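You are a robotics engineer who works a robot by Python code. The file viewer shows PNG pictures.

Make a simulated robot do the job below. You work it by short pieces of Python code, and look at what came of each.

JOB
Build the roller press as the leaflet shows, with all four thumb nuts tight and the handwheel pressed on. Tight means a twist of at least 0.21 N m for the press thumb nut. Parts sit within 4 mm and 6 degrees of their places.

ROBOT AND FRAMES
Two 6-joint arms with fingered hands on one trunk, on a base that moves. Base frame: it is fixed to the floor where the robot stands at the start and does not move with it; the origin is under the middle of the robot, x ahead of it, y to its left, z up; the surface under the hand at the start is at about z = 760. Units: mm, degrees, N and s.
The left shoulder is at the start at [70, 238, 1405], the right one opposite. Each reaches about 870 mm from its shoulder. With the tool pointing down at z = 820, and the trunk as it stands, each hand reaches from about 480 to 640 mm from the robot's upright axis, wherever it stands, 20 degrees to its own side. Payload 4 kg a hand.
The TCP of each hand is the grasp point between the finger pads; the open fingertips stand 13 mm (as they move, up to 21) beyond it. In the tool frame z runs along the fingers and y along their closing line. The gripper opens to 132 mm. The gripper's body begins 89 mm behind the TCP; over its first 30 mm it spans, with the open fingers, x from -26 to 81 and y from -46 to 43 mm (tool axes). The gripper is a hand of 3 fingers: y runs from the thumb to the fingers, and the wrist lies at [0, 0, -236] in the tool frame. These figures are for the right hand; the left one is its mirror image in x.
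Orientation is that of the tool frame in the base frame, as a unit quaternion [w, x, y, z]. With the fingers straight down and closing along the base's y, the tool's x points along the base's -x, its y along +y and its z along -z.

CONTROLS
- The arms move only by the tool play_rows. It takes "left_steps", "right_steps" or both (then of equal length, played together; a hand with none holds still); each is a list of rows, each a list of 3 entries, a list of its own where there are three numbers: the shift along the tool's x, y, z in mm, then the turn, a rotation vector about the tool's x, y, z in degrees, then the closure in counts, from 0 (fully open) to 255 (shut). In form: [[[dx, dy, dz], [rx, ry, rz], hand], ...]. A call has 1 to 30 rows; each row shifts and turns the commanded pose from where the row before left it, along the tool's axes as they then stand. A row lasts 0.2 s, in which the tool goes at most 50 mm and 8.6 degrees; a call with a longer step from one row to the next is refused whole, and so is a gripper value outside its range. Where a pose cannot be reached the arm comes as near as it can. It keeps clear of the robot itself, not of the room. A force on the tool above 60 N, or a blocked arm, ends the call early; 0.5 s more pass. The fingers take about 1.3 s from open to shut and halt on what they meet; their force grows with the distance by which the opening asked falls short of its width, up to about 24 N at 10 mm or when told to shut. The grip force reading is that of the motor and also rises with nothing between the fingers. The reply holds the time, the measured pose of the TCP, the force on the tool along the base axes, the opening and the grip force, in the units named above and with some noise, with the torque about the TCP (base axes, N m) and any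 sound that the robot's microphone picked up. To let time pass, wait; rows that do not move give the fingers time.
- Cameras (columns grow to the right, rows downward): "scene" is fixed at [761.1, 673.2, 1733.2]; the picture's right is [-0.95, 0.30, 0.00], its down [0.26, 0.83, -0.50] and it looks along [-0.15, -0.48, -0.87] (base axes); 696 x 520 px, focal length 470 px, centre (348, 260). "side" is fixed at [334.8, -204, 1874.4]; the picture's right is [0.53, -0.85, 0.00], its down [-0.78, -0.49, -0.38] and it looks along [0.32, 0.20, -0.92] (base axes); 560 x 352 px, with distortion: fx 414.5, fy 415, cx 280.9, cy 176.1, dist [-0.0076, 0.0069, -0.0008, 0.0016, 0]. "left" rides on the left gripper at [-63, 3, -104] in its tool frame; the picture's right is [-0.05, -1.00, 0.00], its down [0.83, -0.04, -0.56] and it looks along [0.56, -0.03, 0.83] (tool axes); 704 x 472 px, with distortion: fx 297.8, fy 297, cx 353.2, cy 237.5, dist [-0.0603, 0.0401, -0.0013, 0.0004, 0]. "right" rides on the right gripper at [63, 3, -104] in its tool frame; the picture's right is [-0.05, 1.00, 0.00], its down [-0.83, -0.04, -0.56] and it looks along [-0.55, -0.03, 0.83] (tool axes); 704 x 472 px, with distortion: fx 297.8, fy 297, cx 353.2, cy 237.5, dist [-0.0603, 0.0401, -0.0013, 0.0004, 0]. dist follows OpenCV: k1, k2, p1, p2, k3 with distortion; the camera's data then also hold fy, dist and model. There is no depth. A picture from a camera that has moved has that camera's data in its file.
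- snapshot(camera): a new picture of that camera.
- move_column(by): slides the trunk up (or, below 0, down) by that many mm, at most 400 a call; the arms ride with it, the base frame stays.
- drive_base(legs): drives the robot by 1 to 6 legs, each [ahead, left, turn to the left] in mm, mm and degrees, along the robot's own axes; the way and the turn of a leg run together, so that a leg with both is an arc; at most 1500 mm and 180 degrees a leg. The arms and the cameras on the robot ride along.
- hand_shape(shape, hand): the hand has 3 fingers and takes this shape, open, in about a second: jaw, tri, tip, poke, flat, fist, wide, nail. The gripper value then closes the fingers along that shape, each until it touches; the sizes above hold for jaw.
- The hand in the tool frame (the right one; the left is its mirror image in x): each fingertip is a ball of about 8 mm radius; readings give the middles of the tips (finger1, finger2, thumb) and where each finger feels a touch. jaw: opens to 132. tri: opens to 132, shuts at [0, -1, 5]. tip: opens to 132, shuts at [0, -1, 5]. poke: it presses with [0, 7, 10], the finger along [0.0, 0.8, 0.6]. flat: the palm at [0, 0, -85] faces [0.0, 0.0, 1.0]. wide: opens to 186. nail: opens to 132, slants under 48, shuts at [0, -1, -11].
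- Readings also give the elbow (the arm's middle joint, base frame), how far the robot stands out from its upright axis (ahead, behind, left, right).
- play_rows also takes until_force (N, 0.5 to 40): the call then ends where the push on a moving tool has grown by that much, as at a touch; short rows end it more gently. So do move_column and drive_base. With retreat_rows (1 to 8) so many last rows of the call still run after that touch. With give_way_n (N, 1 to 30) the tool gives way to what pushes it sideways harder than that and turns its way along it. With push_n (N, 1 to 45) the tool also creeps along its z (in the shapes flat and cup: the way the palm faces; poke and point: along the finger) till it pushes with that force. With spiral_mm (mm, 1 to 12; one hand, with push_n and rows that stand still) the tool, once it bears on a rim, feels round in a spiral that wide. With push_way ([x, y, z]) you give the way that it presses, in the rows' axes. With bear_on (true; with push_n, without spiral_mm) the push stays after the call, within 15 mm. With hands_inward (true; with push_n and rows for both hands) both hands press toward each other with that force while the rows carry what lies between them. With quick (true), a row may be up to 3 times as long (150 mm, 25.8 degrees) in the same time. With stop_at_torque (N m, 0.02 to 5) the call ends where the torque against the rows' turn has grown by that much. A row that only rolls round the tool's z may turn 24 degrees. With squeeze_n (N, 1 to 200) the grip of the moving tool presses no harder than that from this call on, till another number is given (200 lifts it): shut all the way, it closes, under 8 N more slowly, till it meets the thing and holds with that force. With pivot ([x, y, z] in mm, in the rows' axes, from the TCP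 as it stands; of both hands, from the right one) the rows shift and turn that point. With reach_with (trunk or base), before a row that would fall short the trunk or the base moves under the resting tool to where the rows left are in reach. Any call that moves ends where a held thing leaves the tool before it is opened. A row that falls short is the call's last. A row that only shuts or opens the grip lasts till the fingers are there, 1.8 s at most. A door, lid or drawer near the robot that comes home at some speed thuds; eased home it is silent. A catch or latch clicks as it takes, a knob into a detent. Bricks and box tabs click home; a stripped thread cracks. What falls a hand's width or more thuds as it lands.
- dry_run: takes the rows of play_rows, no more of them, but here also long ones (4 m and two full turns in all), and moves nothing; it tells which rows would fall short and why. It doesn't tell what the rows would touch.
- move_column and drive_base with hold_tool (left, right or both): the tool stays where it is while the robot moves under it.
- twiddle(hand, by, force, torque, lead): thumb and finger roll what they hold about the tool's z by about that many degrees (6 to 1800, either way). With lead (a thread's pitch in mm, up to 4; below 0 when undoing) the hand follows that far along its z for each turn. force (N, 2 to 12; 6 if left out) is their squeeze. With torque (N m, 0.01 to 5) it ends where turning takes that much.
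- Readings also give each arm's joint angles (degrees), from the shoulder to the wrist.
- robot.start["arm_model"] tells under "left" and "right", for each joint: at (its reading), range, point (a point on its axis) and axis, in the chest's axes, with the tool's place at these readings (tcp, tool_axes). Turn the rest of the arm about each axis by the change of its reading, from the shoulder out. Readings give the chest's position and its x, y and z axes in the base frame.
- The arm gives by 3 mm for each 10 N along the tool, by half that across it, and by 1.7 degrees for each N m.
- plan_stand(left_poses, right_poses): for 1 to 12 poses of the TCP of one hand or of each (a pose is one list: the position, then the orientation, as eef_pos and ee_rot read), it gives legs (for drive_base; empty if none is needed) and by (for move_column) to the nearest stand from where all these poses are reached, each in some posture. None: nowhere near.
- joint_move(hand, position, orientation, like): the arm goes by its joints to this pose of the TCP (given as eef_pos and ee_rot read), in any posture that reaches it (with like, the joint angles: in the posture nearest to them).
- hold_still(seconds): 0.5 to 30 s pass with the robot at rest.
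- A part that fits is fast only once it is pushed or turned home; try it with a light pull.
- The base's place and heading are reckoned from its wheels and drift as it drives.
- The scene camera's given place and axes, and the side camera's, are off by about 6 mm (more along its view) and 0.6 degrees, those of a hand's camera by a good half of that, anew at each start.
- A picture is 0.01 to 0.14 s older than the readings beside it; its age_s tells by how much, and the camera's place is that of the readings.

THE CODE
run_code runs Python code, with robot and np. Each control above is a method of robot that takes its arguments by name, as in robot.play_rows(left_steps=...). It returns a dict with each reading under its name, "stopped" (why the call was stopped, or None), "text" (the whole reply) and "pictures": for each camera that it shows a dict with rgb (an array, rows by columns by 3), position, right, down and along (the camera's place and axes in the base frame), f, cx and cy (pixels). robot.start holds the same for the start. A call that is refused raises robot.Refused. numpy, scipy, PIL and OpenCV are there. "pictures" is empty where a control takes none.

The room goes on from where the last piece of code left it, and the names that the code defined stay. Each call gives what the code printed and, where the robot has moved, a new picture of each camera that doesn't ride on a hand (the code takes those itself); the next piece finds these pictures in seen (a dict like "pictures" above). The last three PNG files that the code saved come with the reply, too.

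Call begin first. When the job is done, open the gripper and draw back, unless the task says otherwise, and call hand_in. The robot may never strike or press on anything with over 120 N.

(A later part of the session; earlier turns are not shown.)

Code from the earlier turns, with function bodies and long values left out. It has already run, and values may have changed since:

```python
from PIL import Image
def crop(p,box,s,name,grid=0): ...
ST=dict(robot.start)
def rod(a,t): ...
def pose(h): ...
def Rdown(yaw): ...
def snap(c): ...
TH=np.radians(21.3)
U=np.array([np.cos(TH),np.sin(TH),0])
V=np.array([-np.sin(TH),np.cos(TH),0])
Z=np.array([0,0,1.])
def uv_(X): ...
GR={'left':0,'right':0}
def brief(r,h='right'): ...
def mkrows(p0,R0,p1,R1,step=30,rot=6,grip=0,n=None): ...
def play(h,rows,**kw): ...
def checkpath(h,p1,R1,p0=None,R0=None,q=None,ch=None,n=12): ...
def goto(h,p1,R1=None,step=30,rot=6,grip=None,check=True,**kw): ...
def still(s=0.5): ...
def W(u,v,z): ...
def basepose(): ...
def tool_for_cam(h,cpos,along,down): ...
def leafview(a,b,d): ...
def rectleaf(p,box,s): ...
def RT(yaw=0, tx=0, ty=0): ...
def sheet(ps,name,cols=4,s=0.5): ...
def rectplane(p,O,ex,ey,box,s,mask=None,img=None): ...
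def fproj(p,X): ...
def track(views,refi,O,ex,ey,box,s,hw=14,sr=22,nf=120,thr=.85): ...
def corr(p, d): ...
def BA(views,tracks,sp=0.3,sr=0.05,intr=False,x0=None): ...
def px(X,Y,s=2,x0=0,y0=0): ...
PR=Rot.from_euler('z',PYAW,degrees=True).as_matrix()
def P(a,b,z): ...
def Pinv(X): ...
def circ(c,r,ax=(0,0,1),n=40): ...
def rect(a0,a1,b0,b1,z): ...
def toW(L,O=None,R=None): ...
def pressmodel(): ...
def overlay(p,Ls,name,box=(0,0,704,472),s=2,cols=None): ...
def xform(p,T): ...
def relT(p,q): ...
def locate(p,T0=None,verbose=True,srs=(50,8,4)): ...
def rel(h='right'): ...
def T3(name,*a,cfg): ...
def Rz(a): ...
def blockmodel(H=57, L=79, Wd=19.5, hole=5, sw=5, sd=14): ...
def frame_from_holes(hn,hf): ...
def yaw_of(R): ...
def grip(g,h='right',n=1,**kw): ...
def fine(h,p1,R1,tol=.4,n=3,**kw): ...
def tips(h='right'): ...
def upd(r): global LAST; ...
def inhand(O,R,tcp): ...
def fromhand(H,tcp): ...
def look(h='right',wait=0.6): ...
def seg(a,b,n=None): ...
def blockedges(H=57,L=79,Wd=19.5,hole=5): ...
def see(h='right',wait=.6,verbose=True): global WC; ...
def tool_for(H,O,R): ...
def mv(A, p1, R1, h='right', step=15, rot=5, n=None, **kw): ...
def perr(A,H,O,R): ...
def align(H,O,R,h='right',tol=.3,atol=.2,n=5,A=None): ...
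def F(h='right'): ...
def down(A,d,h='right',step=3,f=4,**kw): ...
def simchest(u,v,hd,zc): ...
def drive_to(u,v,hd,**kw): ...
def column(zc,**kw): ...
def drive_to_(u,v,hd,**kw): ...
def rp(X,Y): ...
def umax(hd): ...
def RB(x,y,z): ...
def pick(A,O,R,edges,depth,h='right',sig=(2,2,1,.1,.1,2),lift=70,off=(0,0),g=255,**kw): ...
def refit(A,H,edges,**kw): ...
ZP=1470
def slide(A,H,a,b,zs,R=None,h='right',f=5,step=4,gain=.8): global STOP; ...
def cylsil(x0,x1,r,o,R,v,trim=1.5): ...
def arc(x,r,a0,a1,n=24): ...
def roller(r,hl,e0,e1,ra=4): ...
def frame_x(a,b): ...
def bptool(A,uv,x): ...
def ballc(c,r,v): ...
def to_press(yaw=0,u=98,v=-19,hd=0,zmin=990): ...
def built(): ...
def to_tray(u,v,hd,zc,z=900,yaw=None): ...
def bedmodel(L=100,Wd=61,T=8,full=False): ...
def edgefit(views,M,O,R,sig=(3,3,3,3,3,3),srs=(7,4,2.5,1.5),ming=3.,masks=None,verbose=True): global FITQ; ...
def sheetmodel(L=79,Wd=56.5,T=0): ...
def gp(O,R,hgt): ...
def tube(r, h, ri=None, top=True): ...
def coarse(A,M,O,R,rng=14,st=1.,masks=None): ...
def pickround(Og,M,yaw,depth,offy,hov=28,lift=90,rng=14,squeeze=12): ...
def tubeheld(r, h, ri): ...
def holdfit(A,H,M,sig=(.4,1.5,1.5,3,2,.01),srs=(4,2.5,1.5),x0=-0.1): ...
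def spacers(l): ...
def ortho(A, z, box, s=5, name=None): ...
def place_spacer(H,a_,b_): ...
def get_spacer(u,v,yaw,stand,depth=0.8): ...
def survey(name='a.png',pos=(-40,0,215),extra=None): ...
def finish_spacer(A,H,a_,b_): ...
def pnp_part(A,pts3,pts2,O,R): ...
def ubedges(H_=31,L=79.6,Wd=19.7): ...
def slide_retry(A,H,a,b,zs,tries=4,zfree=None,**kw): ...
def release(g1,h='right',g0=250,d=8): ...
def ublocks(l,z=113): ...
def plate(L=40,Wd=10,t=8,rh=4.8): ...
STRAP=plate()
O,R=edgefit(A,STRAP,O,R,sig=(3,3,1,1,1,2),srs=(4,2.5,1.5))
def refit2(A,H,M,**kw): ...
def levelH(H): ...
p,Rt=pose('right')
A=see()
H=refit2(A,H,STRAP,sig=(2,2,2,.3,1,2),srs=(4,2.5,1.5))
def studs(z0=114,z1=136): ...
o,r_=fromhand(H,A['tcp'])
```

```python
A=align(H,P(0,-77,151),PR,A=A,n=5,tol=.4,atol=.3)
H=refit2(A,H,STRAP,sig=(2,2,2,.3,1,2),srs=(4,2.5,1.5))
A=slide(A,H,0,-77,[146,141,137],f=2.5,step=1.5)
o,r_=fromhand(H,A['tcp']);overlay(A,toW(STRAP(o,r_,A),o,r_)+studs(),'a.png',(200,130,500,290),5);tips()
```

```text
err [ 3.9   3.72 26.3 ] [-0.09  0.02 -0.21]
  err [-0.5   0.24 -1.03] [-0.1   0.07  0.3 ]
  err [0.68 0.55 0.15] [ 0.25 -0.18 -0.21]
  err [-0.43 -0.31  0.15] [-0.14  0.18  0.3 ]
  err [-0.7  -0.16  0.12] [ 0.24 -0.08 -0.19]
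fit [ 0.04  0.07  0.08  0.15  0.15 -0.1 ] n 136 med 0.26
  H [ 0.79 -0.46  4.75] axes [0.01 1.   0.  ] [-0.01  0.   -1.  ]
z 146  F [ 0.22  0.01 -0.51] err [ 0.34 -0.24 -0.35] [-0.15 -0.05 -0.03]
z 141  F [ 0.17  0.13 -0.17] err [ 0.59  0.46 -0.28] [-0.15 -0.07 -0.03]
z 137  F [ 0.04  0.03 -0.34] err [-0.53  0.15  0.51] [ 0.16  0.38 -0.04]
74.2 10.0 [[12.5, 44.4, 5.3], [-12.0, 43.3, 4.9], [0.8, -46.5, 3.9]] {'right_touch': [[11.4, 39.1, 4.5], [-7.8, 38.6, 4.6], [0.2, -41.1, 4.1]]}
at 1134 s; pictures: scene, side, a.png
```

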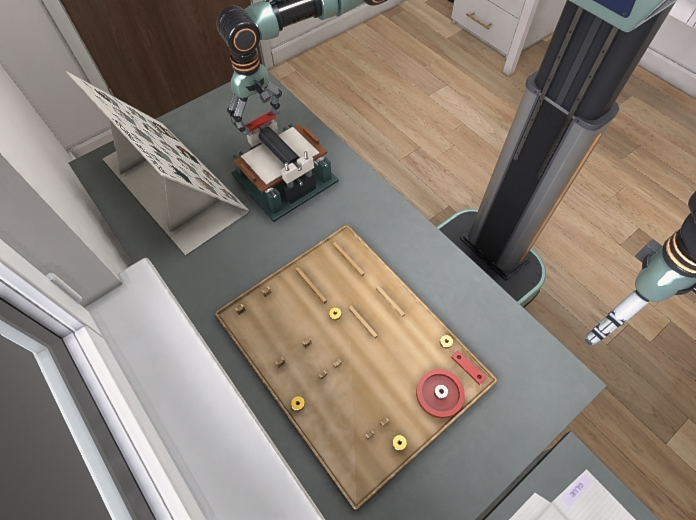

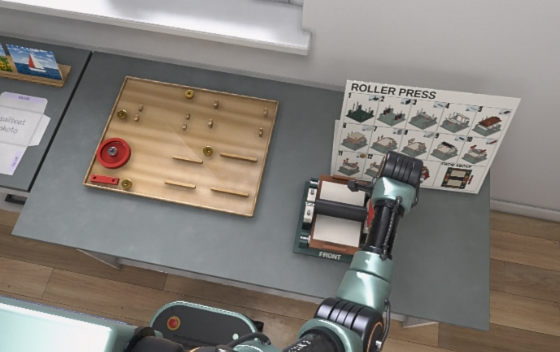

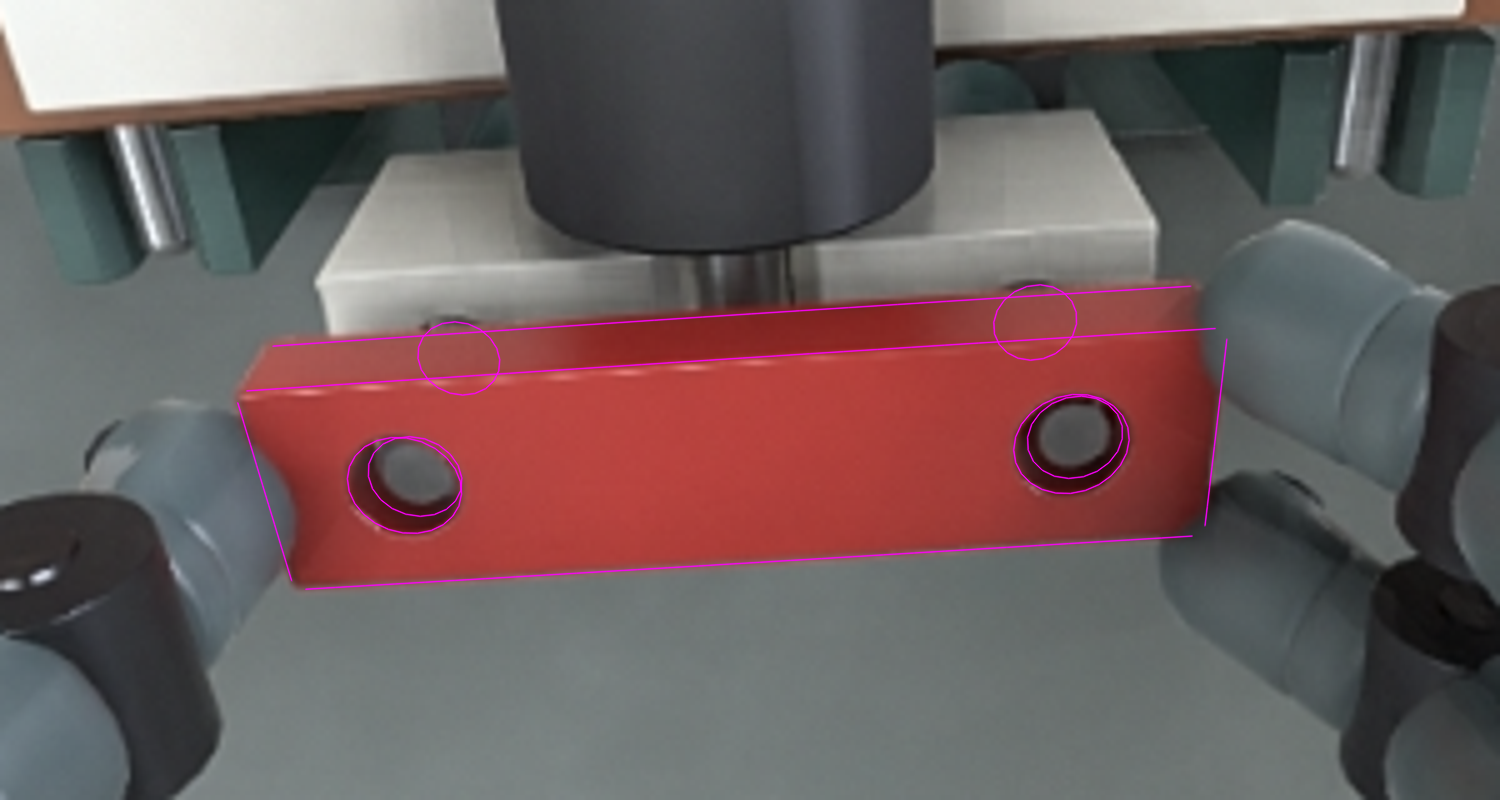

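```python
A,ok=slide_retry(A,H,0,-77,[131,126],f=2.5,step=1.5);print(ok)
if ok: A=slide(A,H,0,-77,[119.5],f=2.5,step=1.2)
H=refit2(A,H,STRAP,sig=(2,2,2,.3,1,2),srs=(4,2.5,1.5))
o,r_=fromhand(H,A['tcp']);print(Pinv(o));overlay(A,toW(STRAP(o,r_,A),o,r_)+studs(),'a.png',(200,130,500,290),5);tips()
```

```text
z 131  F [-0.63  0.02 -0.64] err [0.95 0.4  0.3 ] [ 0.21 -0.22 -0.03]
z 126  F [ 0.26 -0.14 -0.66] err [-0.1  -0.32  0.15] [-0.21  0.18 -0.05]
True
z 119.5 STOP [ 0.95 -0.05  0.5 ] F [-0.14  0.06  0.44] err [-0.62 -0.3   3.11] [-0.01  0.01  0.24]
fit [-0.08  0.01 -0.1   0.08 -0.22  0.54] n 119 med 0.3
  H [ 0.8  -0.54  4.85] axes [ 0.03  1.   -0.  ] [-0.01 -0.   -1.  ]
[ -0.7  -77.29 122.51]
73.6 10.1 [[12.5, 44.4, 5.3], [-12.0, 43.3, 4.9], [0.8, -46.5, 3.9]] {'right_touch': [[11.1, 38.8, 5.0], [-8.1, 38.7, 5.1], [-0.3, -41.0, 4.4]]}
at 1141 s; pictures: scene, side, a.png
```

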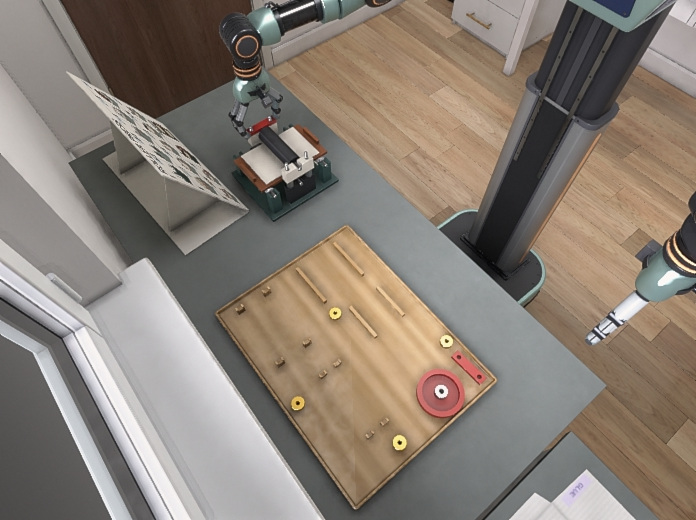

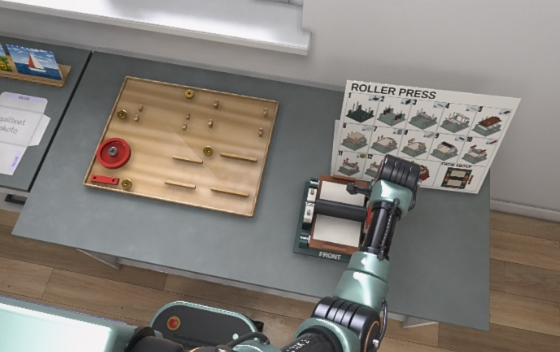

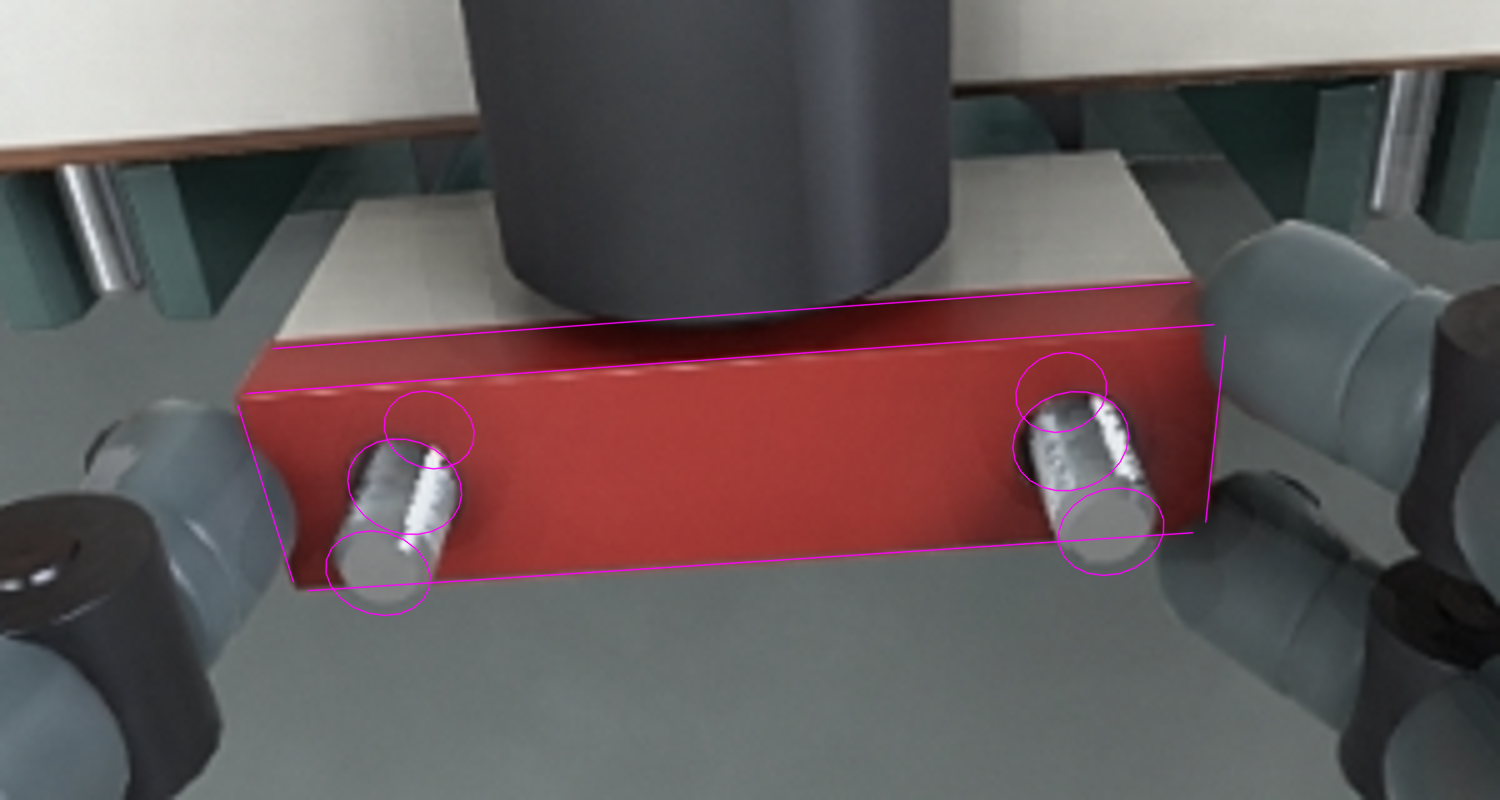

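```python
r=release(80,g0=140);tips()
A=see();o,r_=edgefit(A,STRAP,P(0,-77,122),PR,sig=(2,2,2,.3,1,2),srs=(4,2.5,1.5));print(Pinv(o),yaw_of(r_)-.45)
p,Rt=A['tcp'];r=mv(A,p+Z*20,Rt,step=5,until_force=4);brief(r)
r=mv(A,p+Z*50,Rt,step=15)
A=see();o,r_=edgefit(A,STRAP,P(0,-77,122),PR,sig=(2,2,2,.3,1,2),srs=(4,2.5,1.5));print(Pinv(o),yaw_of(r_)-.45)
overlay(A,toW(STRAP(o,r_,A),o,r_)+studs(),'a.png',(200,80,500,240),5)
column(ZP)
to_tray(85,200,48,1400,z=900,yaw=0)
r=goto('right',W(590,280,840),RT(0),rot=8);brief(r)
A=look();print(ST['right_joint angles'])
R=Rz(np.degrees(TH)+93);O=coarse(A,STRAP,W(575,280,775.3),R)
O,R=edgefit(A,STRAP,O,R,sig=(3,3,1,.1,.1,2),srs=(7,4,2.5,1.5));print(uv_(O),yaw_of(R))
overlay(A,toW(STRAP(O,R,A),O,R),'b.png');
```

```text
89.1 0.1 [[11.9, 53.4, 5.5], [-12.5, 52.7, 5.7], [-0.1, -55.2, 3.9]] {}
locate n 22 med 0.09 shift at tcp [2.48 4.35 0.09] rot [-0.04 -0.08  0.44]
fit [-0.78 -0.12  0.62  0.12 -0.02  0.42] n 134 med 0.28
[ -0.78 -77.12 122.62] 0.42307047800424086
t=1145.4 stop=None p=[ 714.5 -230.1  919.1] uvz=[ 582.11 -473.93  919.1 ] F=[-0.7, -0.2, 0.8] T=[0.0, 0.0, -0.02] w=89.1 g=0.2
locate n 42 med 0.07 shift at tcp [ 3.65  3.31 -0.97] rot [0.03 0.01 0.55]
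fit [-0.59  0.03  0.35  0.05 -0.09  0.42] n 132 med 0.24
[ -0.59 -76.97 122.35] 0.41578054781579893
base [ 87.21 190.11   0.  ] 49.3 None
t=1155.8 stop=None p=[526.3 535.6 920.4] uvz=[684.91 307.83 920.4 ] F=[0.0, 0.3, -0.9] T=[0.01, 0.0, 0.04] w=89.1 g=0.1
[12.0, 23.8, 0.0, 90.0, 23.9, -101.8, -41.9]
t=1157.3 stop=None p=[447.8 475.7 838.9] uvz=[590.01 280.54 838.9 ] F=[-0.6, -0.2, 0.6] T=[-0.03, -0.01, 0.02] w=89.1 g=0.0
[-4.5, 16.2, 0.0, 97.4, 16.1, -92.6, -38.4]
coarse [ 2.07 -2.95  0.  ]
fit [0.78 0.02 0.25 0.02 0.   0.14] n 150 med 0.37
[577.01 277.82 775.55] 93.14395627005082
at 1158 s; pictures: scene, side, a.png, b.png
```

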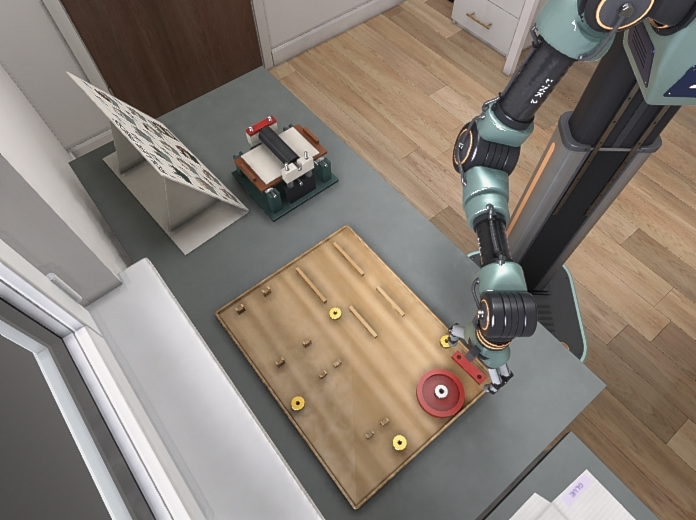

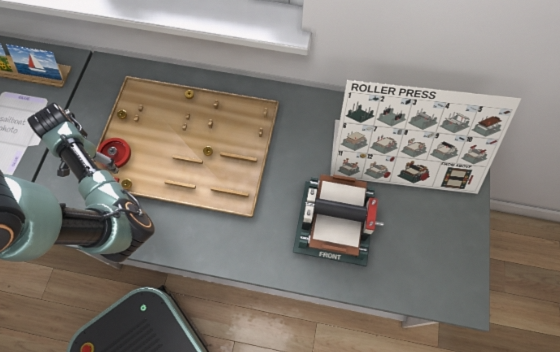

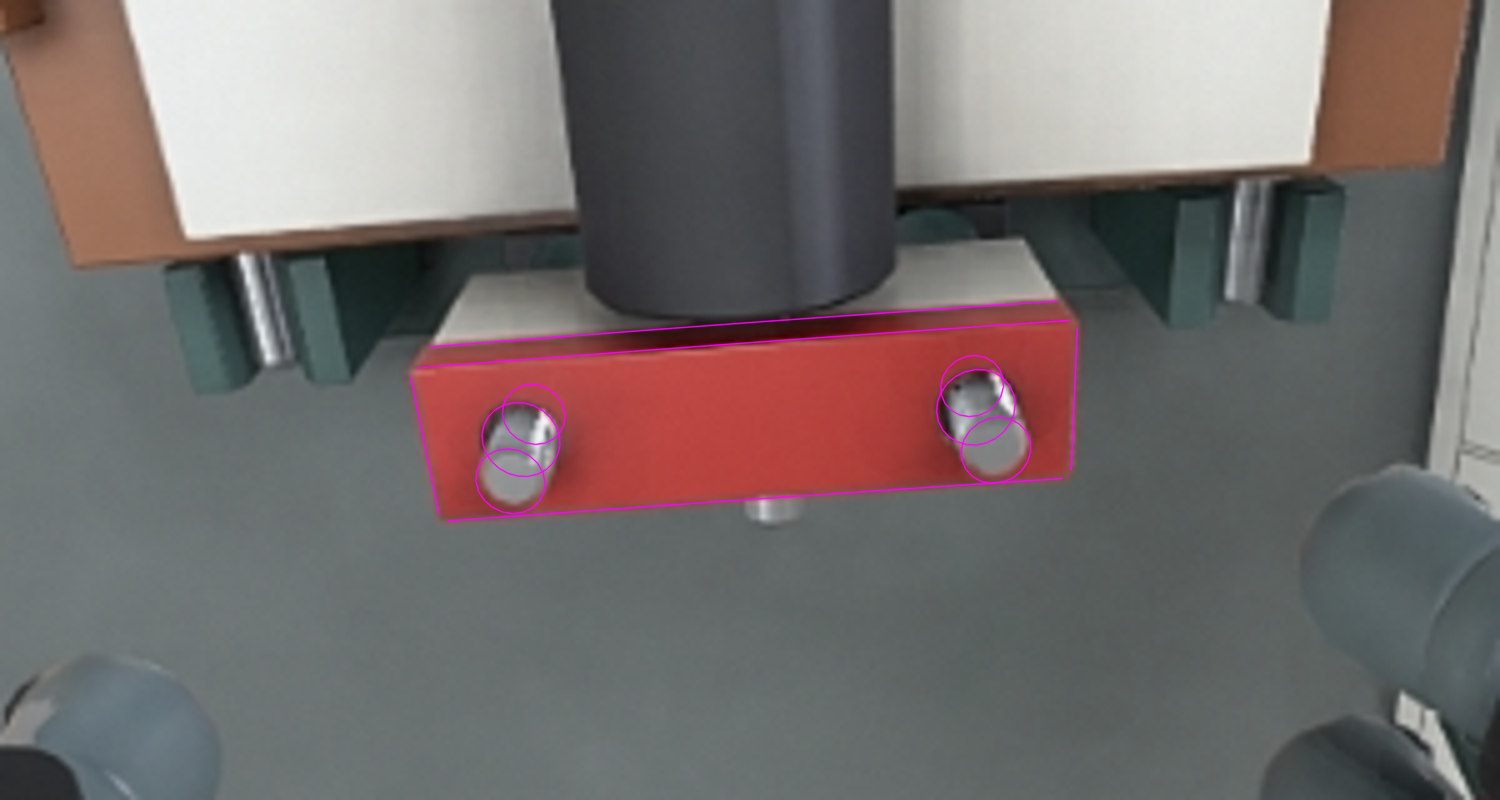

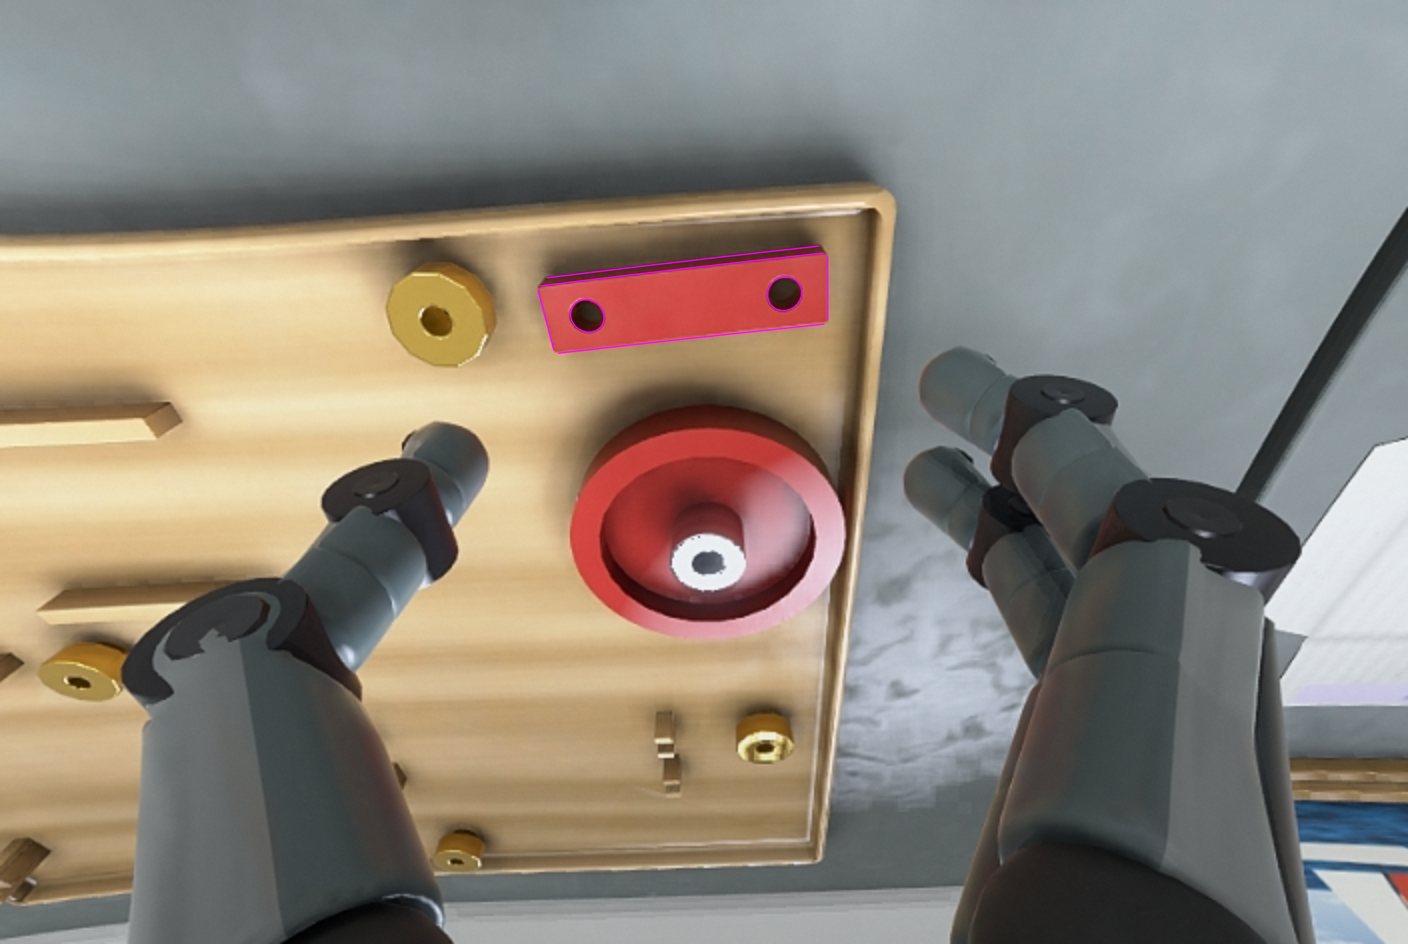

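```python
SO,SR=O,R
AW1=A
def poly(r,n,z=0,ph=0,m=4):
    t=np.radians(ph+np.arange(n+1)*360/n);c=np.c_[r*np.cos(t),r*np.sin(t),np.full(n+1,z)]
    return [seg(c[i]*.88+c[i+1]*.12,c[i]*.12+c[i+1]*.88,m) for i in range(n)]
r=grip(255,n=2,squeeze_n=200)
r=goto('right',W(570,230,830),RT(0));A=look();AW2=A
ortho(AW1,779,(540,720,170,350),6,'a.png');ortho(AW2,779,(540,720,170,350),6,'b.png')
Image.fromarray(A['rgb']).resize((1408,944),Image.BICUBIC).save('c.png')
```

```text
at 1164 s; pictures: scene, side, a.png, b.png, c.png
```

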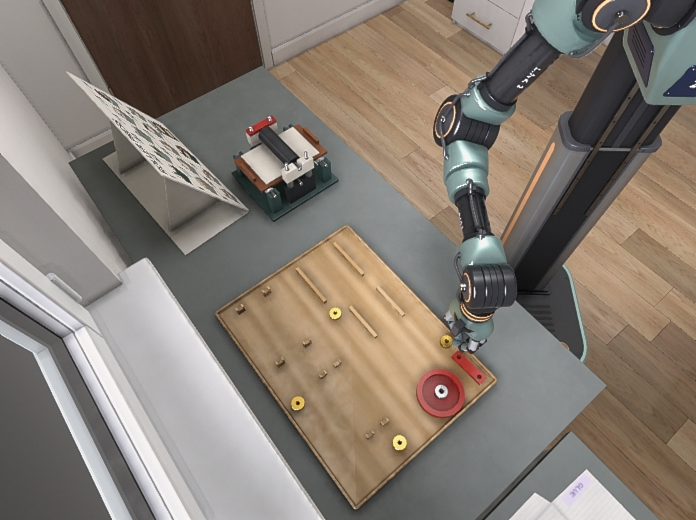

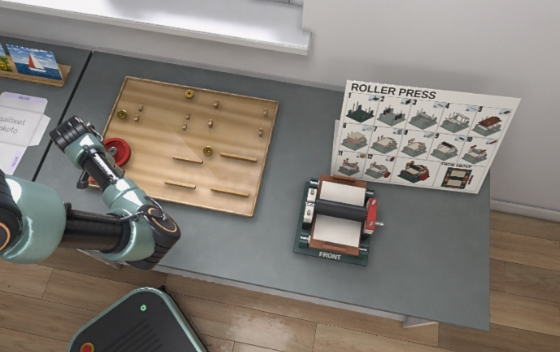

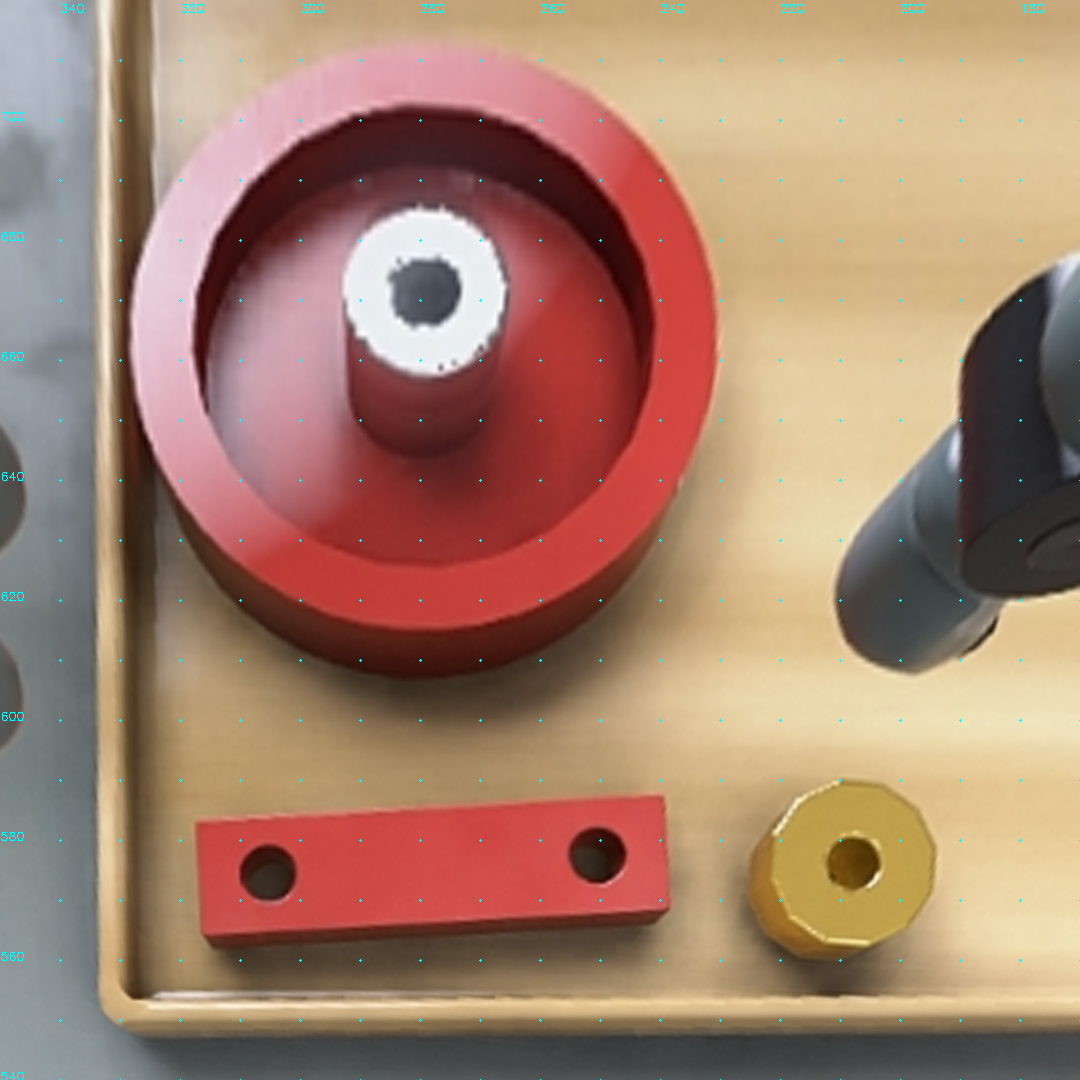

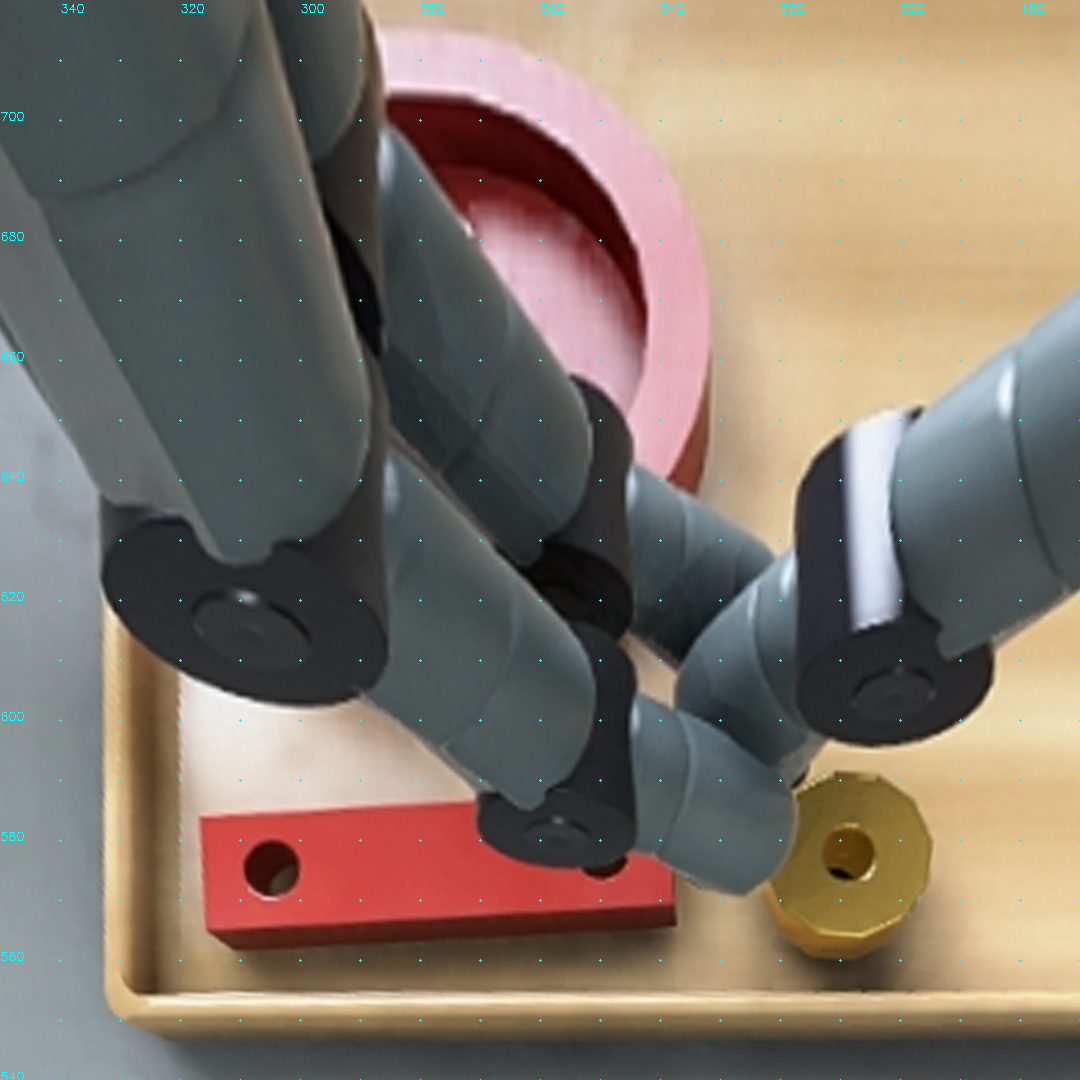

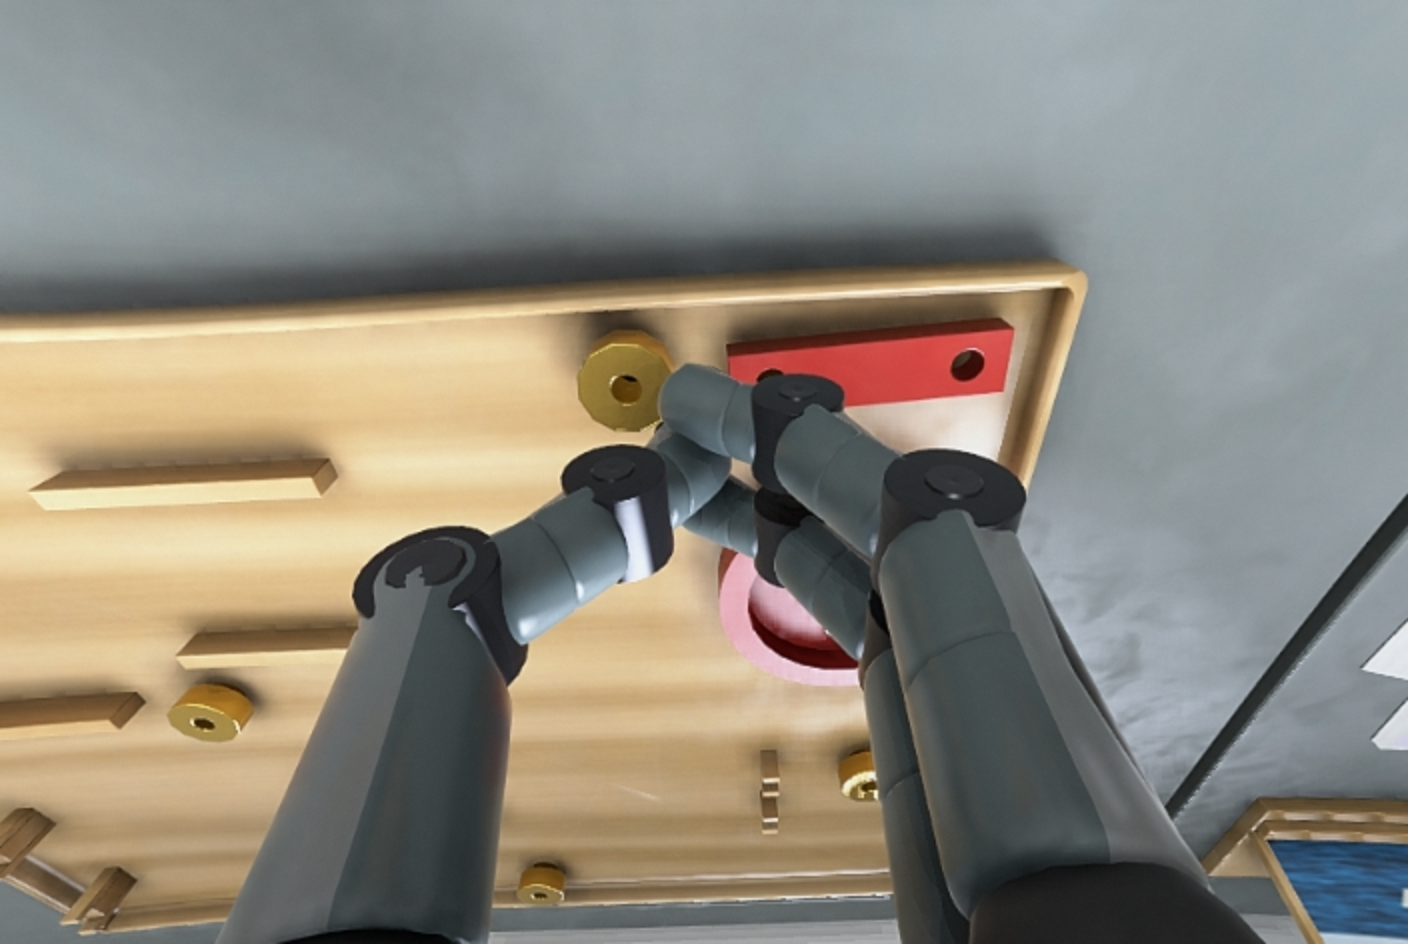

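```python
NUT=tube(13.7,12,4.3)
r=grip(228,n=2);tips()
r=goto('right',W(576.5,206.5,803),RT(0),step=10);A=look()
R=Rz(np.degrees(TH))
O,_=edgefit(A,NUT,W(576.5,208.5,779.3),R,sig=(2,2,.5,.01,.01,.01),srs=(4,2.5,1.5));print(uv_(O))
a=overlay(A,toW(NUT(O,R,A),O,R),None,(270,130,440,300),4)
r=mv(A,W(576.5,206.5,788),RT(0),step=1.5,until_force=2.5);brief(r)
A=look();b=crop(A,(270,130,440,300),4) if 0 else overlay(A,[],None,(270,130,440,300),4)
Image.fromarray(np.hstack([a,b])).save('a.png');tips()
```

```text
13.3 0.0 [[12.7, 15.8, 4.9], [-11.5, 15.2, 4.7], [-0.4, -16.9, 3.5]] {}
fit [ 0.45  0.39 -0.18 -0.   -0.    0.  ] n 82 med 0.49
[576.95 208.89 779.12]
t=1169.1 stop=stopped in row 10 (right hand): the force on the tool changed by as much as was asked; the commanded pose now lies on the row's line, as far along as the tool got p=[460.8 402.4 795.2] uvz=[575.5  207.53 795.2 ] F=[-0.4, 0.0, 0.7] T=[0.0, 0.0, -0.04] w=13.8 g=0.1
   right_touch [[6.8, 13.8, 14.5], None, None]
13.8 0.0 [[12.7, 15.8, 4.9], [-11.5, 15.2, 4.7], [-0.4, -16.9, 3.5]] {'right_touch': [[6.9, 13.6, 14.1], None, None]}
at 1170 s; pictures: scene, side, a.png
```

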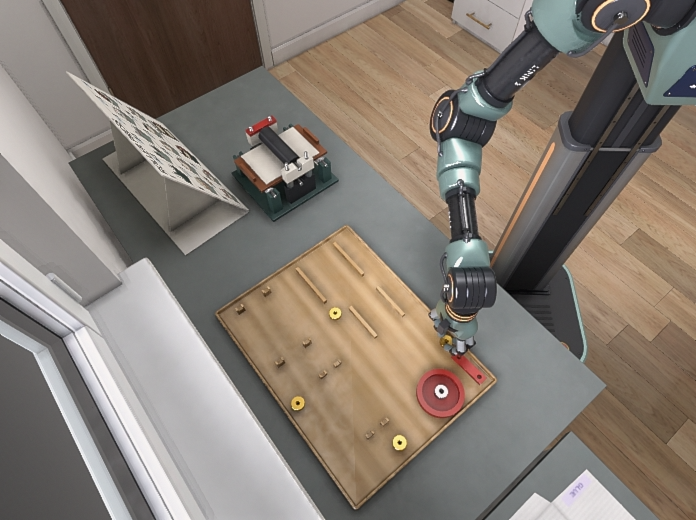

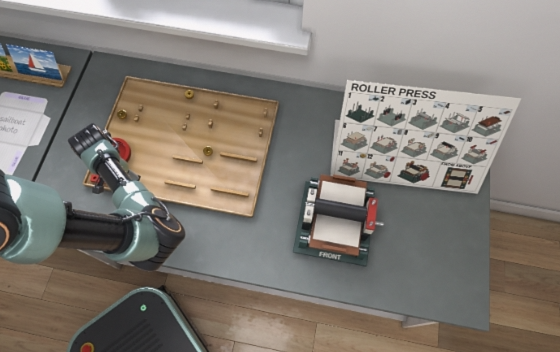

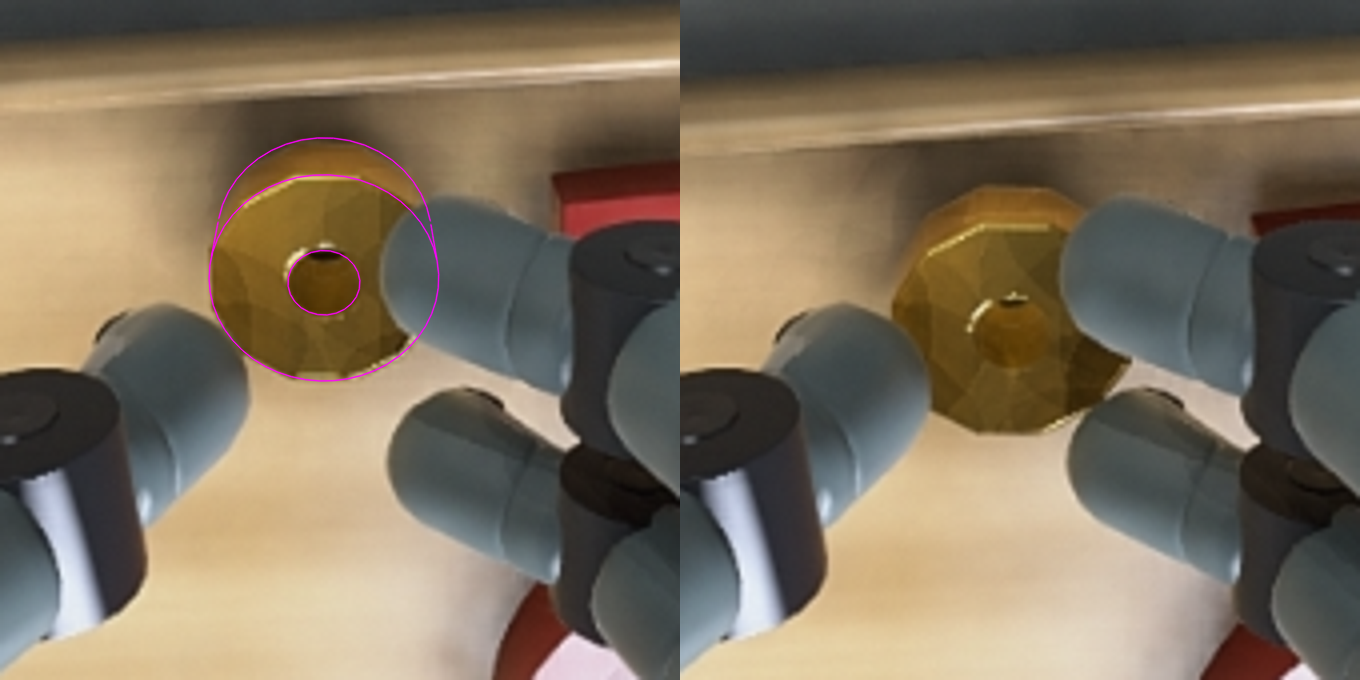

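```python
p,Rt=A['tcp'];r=mv(A,p+Z*5,Rt,step=3)
r=grip(250,n=2);A=look()
r=mv(A,W(576.9,206.5,792),RT(0),step=1.5,until_force=2.5);brief(r)
A=look();tips()
def drag(d,push=3,step=5,h='right'):
    p,Rt=pose(h);n=int(np.ceil(np.linalg.norm(d)/step))
    rows=[[[0,0,0],[0,0,0],GR[h]]]*3+[[[float(x) for x in Rt.T@d/n],[0,0,0],GR[h]]]*n
    return play(h,rows,push_n=push)
r=drag(-V*12+U*4);brief(r);A=look()
overlay(A,[],'a.png',(200,100,560,330),4);
```

```text
t=1173.8 stop=stopped in row 7 (right hand): the force on the tool changed by as much as was asked; the commanded pose now lies on the row's line, as far along as the tool got p=[462.5 403.  795.4] uvz=[577.3  207.47 795.4 ] F=[1.0, -0.7, 1.7] T=[0.04, -0.03, 0.0] w=2.3 g=0.2
   right_touch [[9.2, 8.1, 13.9], [-8.9, 8.4, 13.5], None]
2.3 0.1 [[11.7, 8.4, 5.4], [-12.4, 9.7, 5.1], [-0.3, -11.0, 4.3]] {'right_touch': [[8.9, 8.1, 13.3], None, None]}
t=1176.1 stop=None p=[468.2 394.3 796.6] uvz=[579.45 197.29 796.6 ] F=[-1.1, 1.7, 5.9] T=[0.09, 0.03, 0.07] w=2.0 g=0.1
   right_touch [None, [-7.2, 9.0, 15.2], None]
at 1177 s; pictures: scene, side, a.png
```

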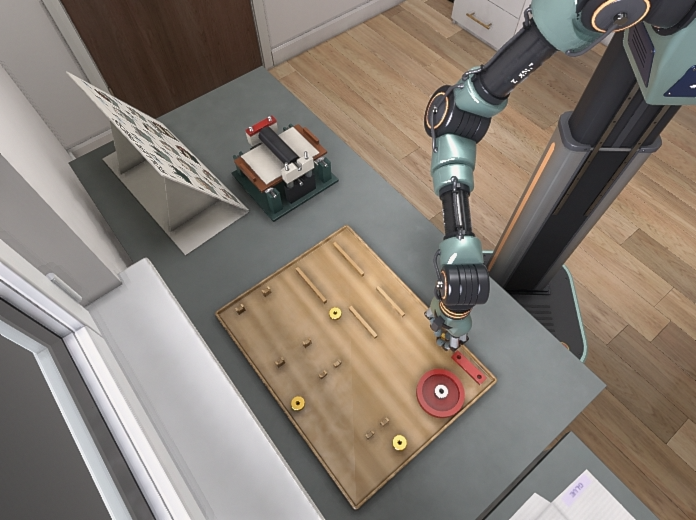

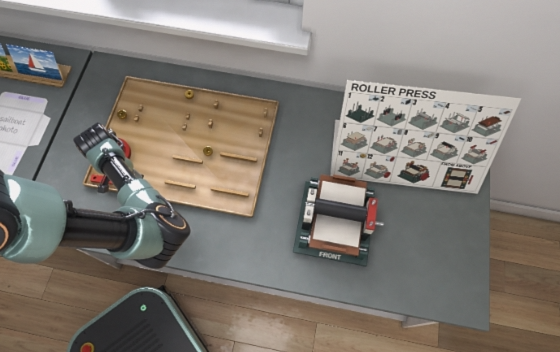

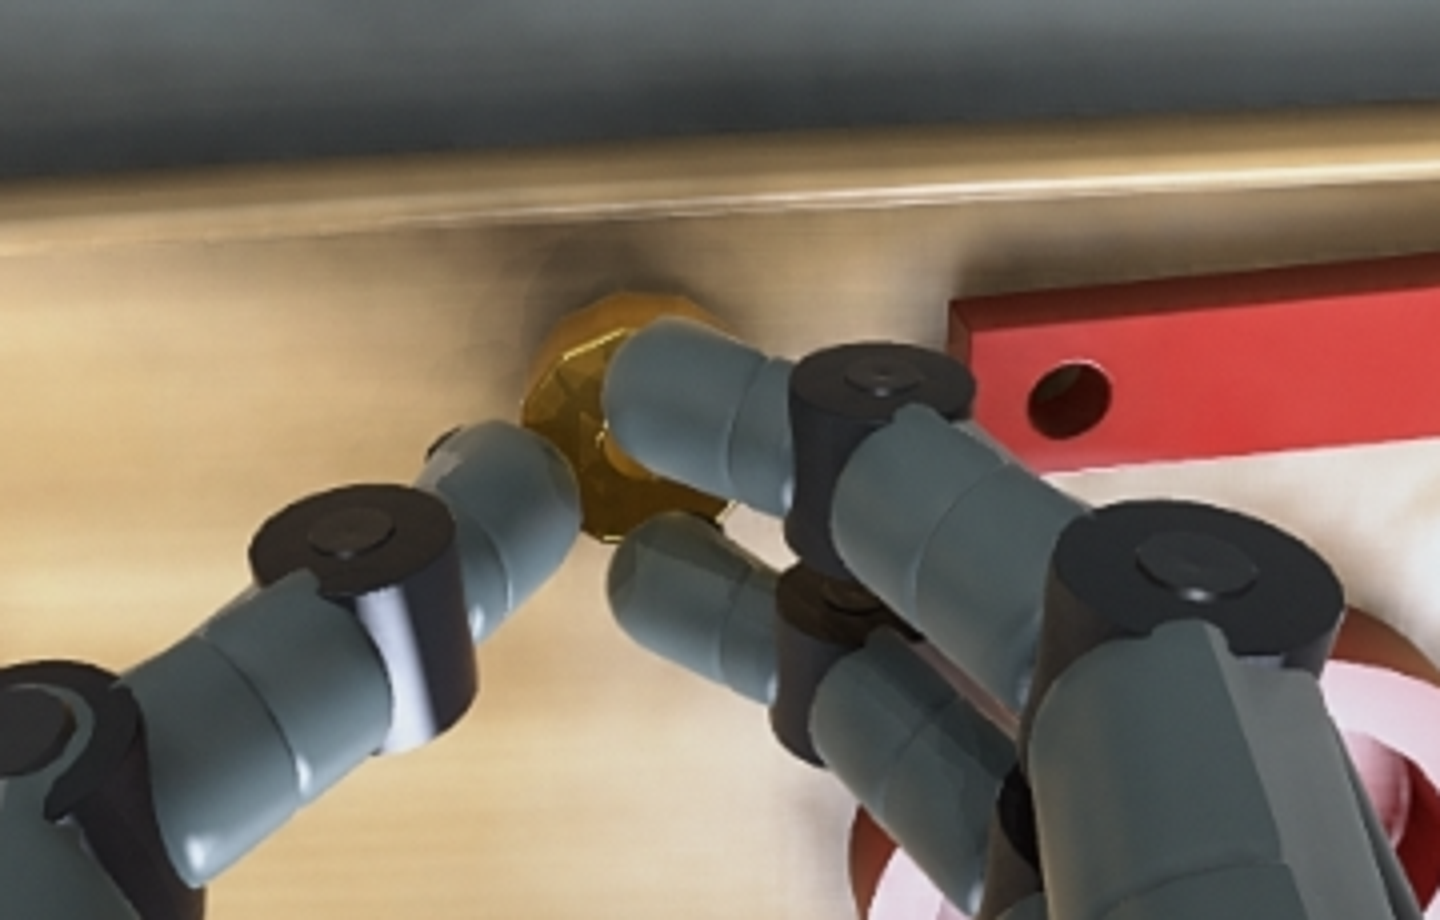

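```python
p,Rt=A['tcp'];r=mv(A,p+Z*14,Rt,step=5);r=release(185,g0=245);A=look()
O=coarse(A,NUT,W(579,201,780.5),R,8);O,_=edgefit(A,NUT,O,R,sig=(2,2,.3,.01,.01,.01),srs=(4,2.5,1.5));print(uv_(O))
overlay(A,toW(NUT(O,R,A),O,R),'a.png',(250,100,480,270),6);tips()
ortho(A,776,(540,640,160,280),8,'b.png');
```

```text
coarse [-1.66 -1.5   0.  ]
fit [ 0.41 -0.12 -0.14 -0.   -0.    0.  ] n 98 med 0.32
[577.75 199.38 780.36]
35.0 0.0 [[11.7, 26.2, 4.7], [-11.9, 26.0, 4.7], [0.3, -26.8, 4.6]] {}
at 1182 s; pictures: scene, side, a.png, b.png
```

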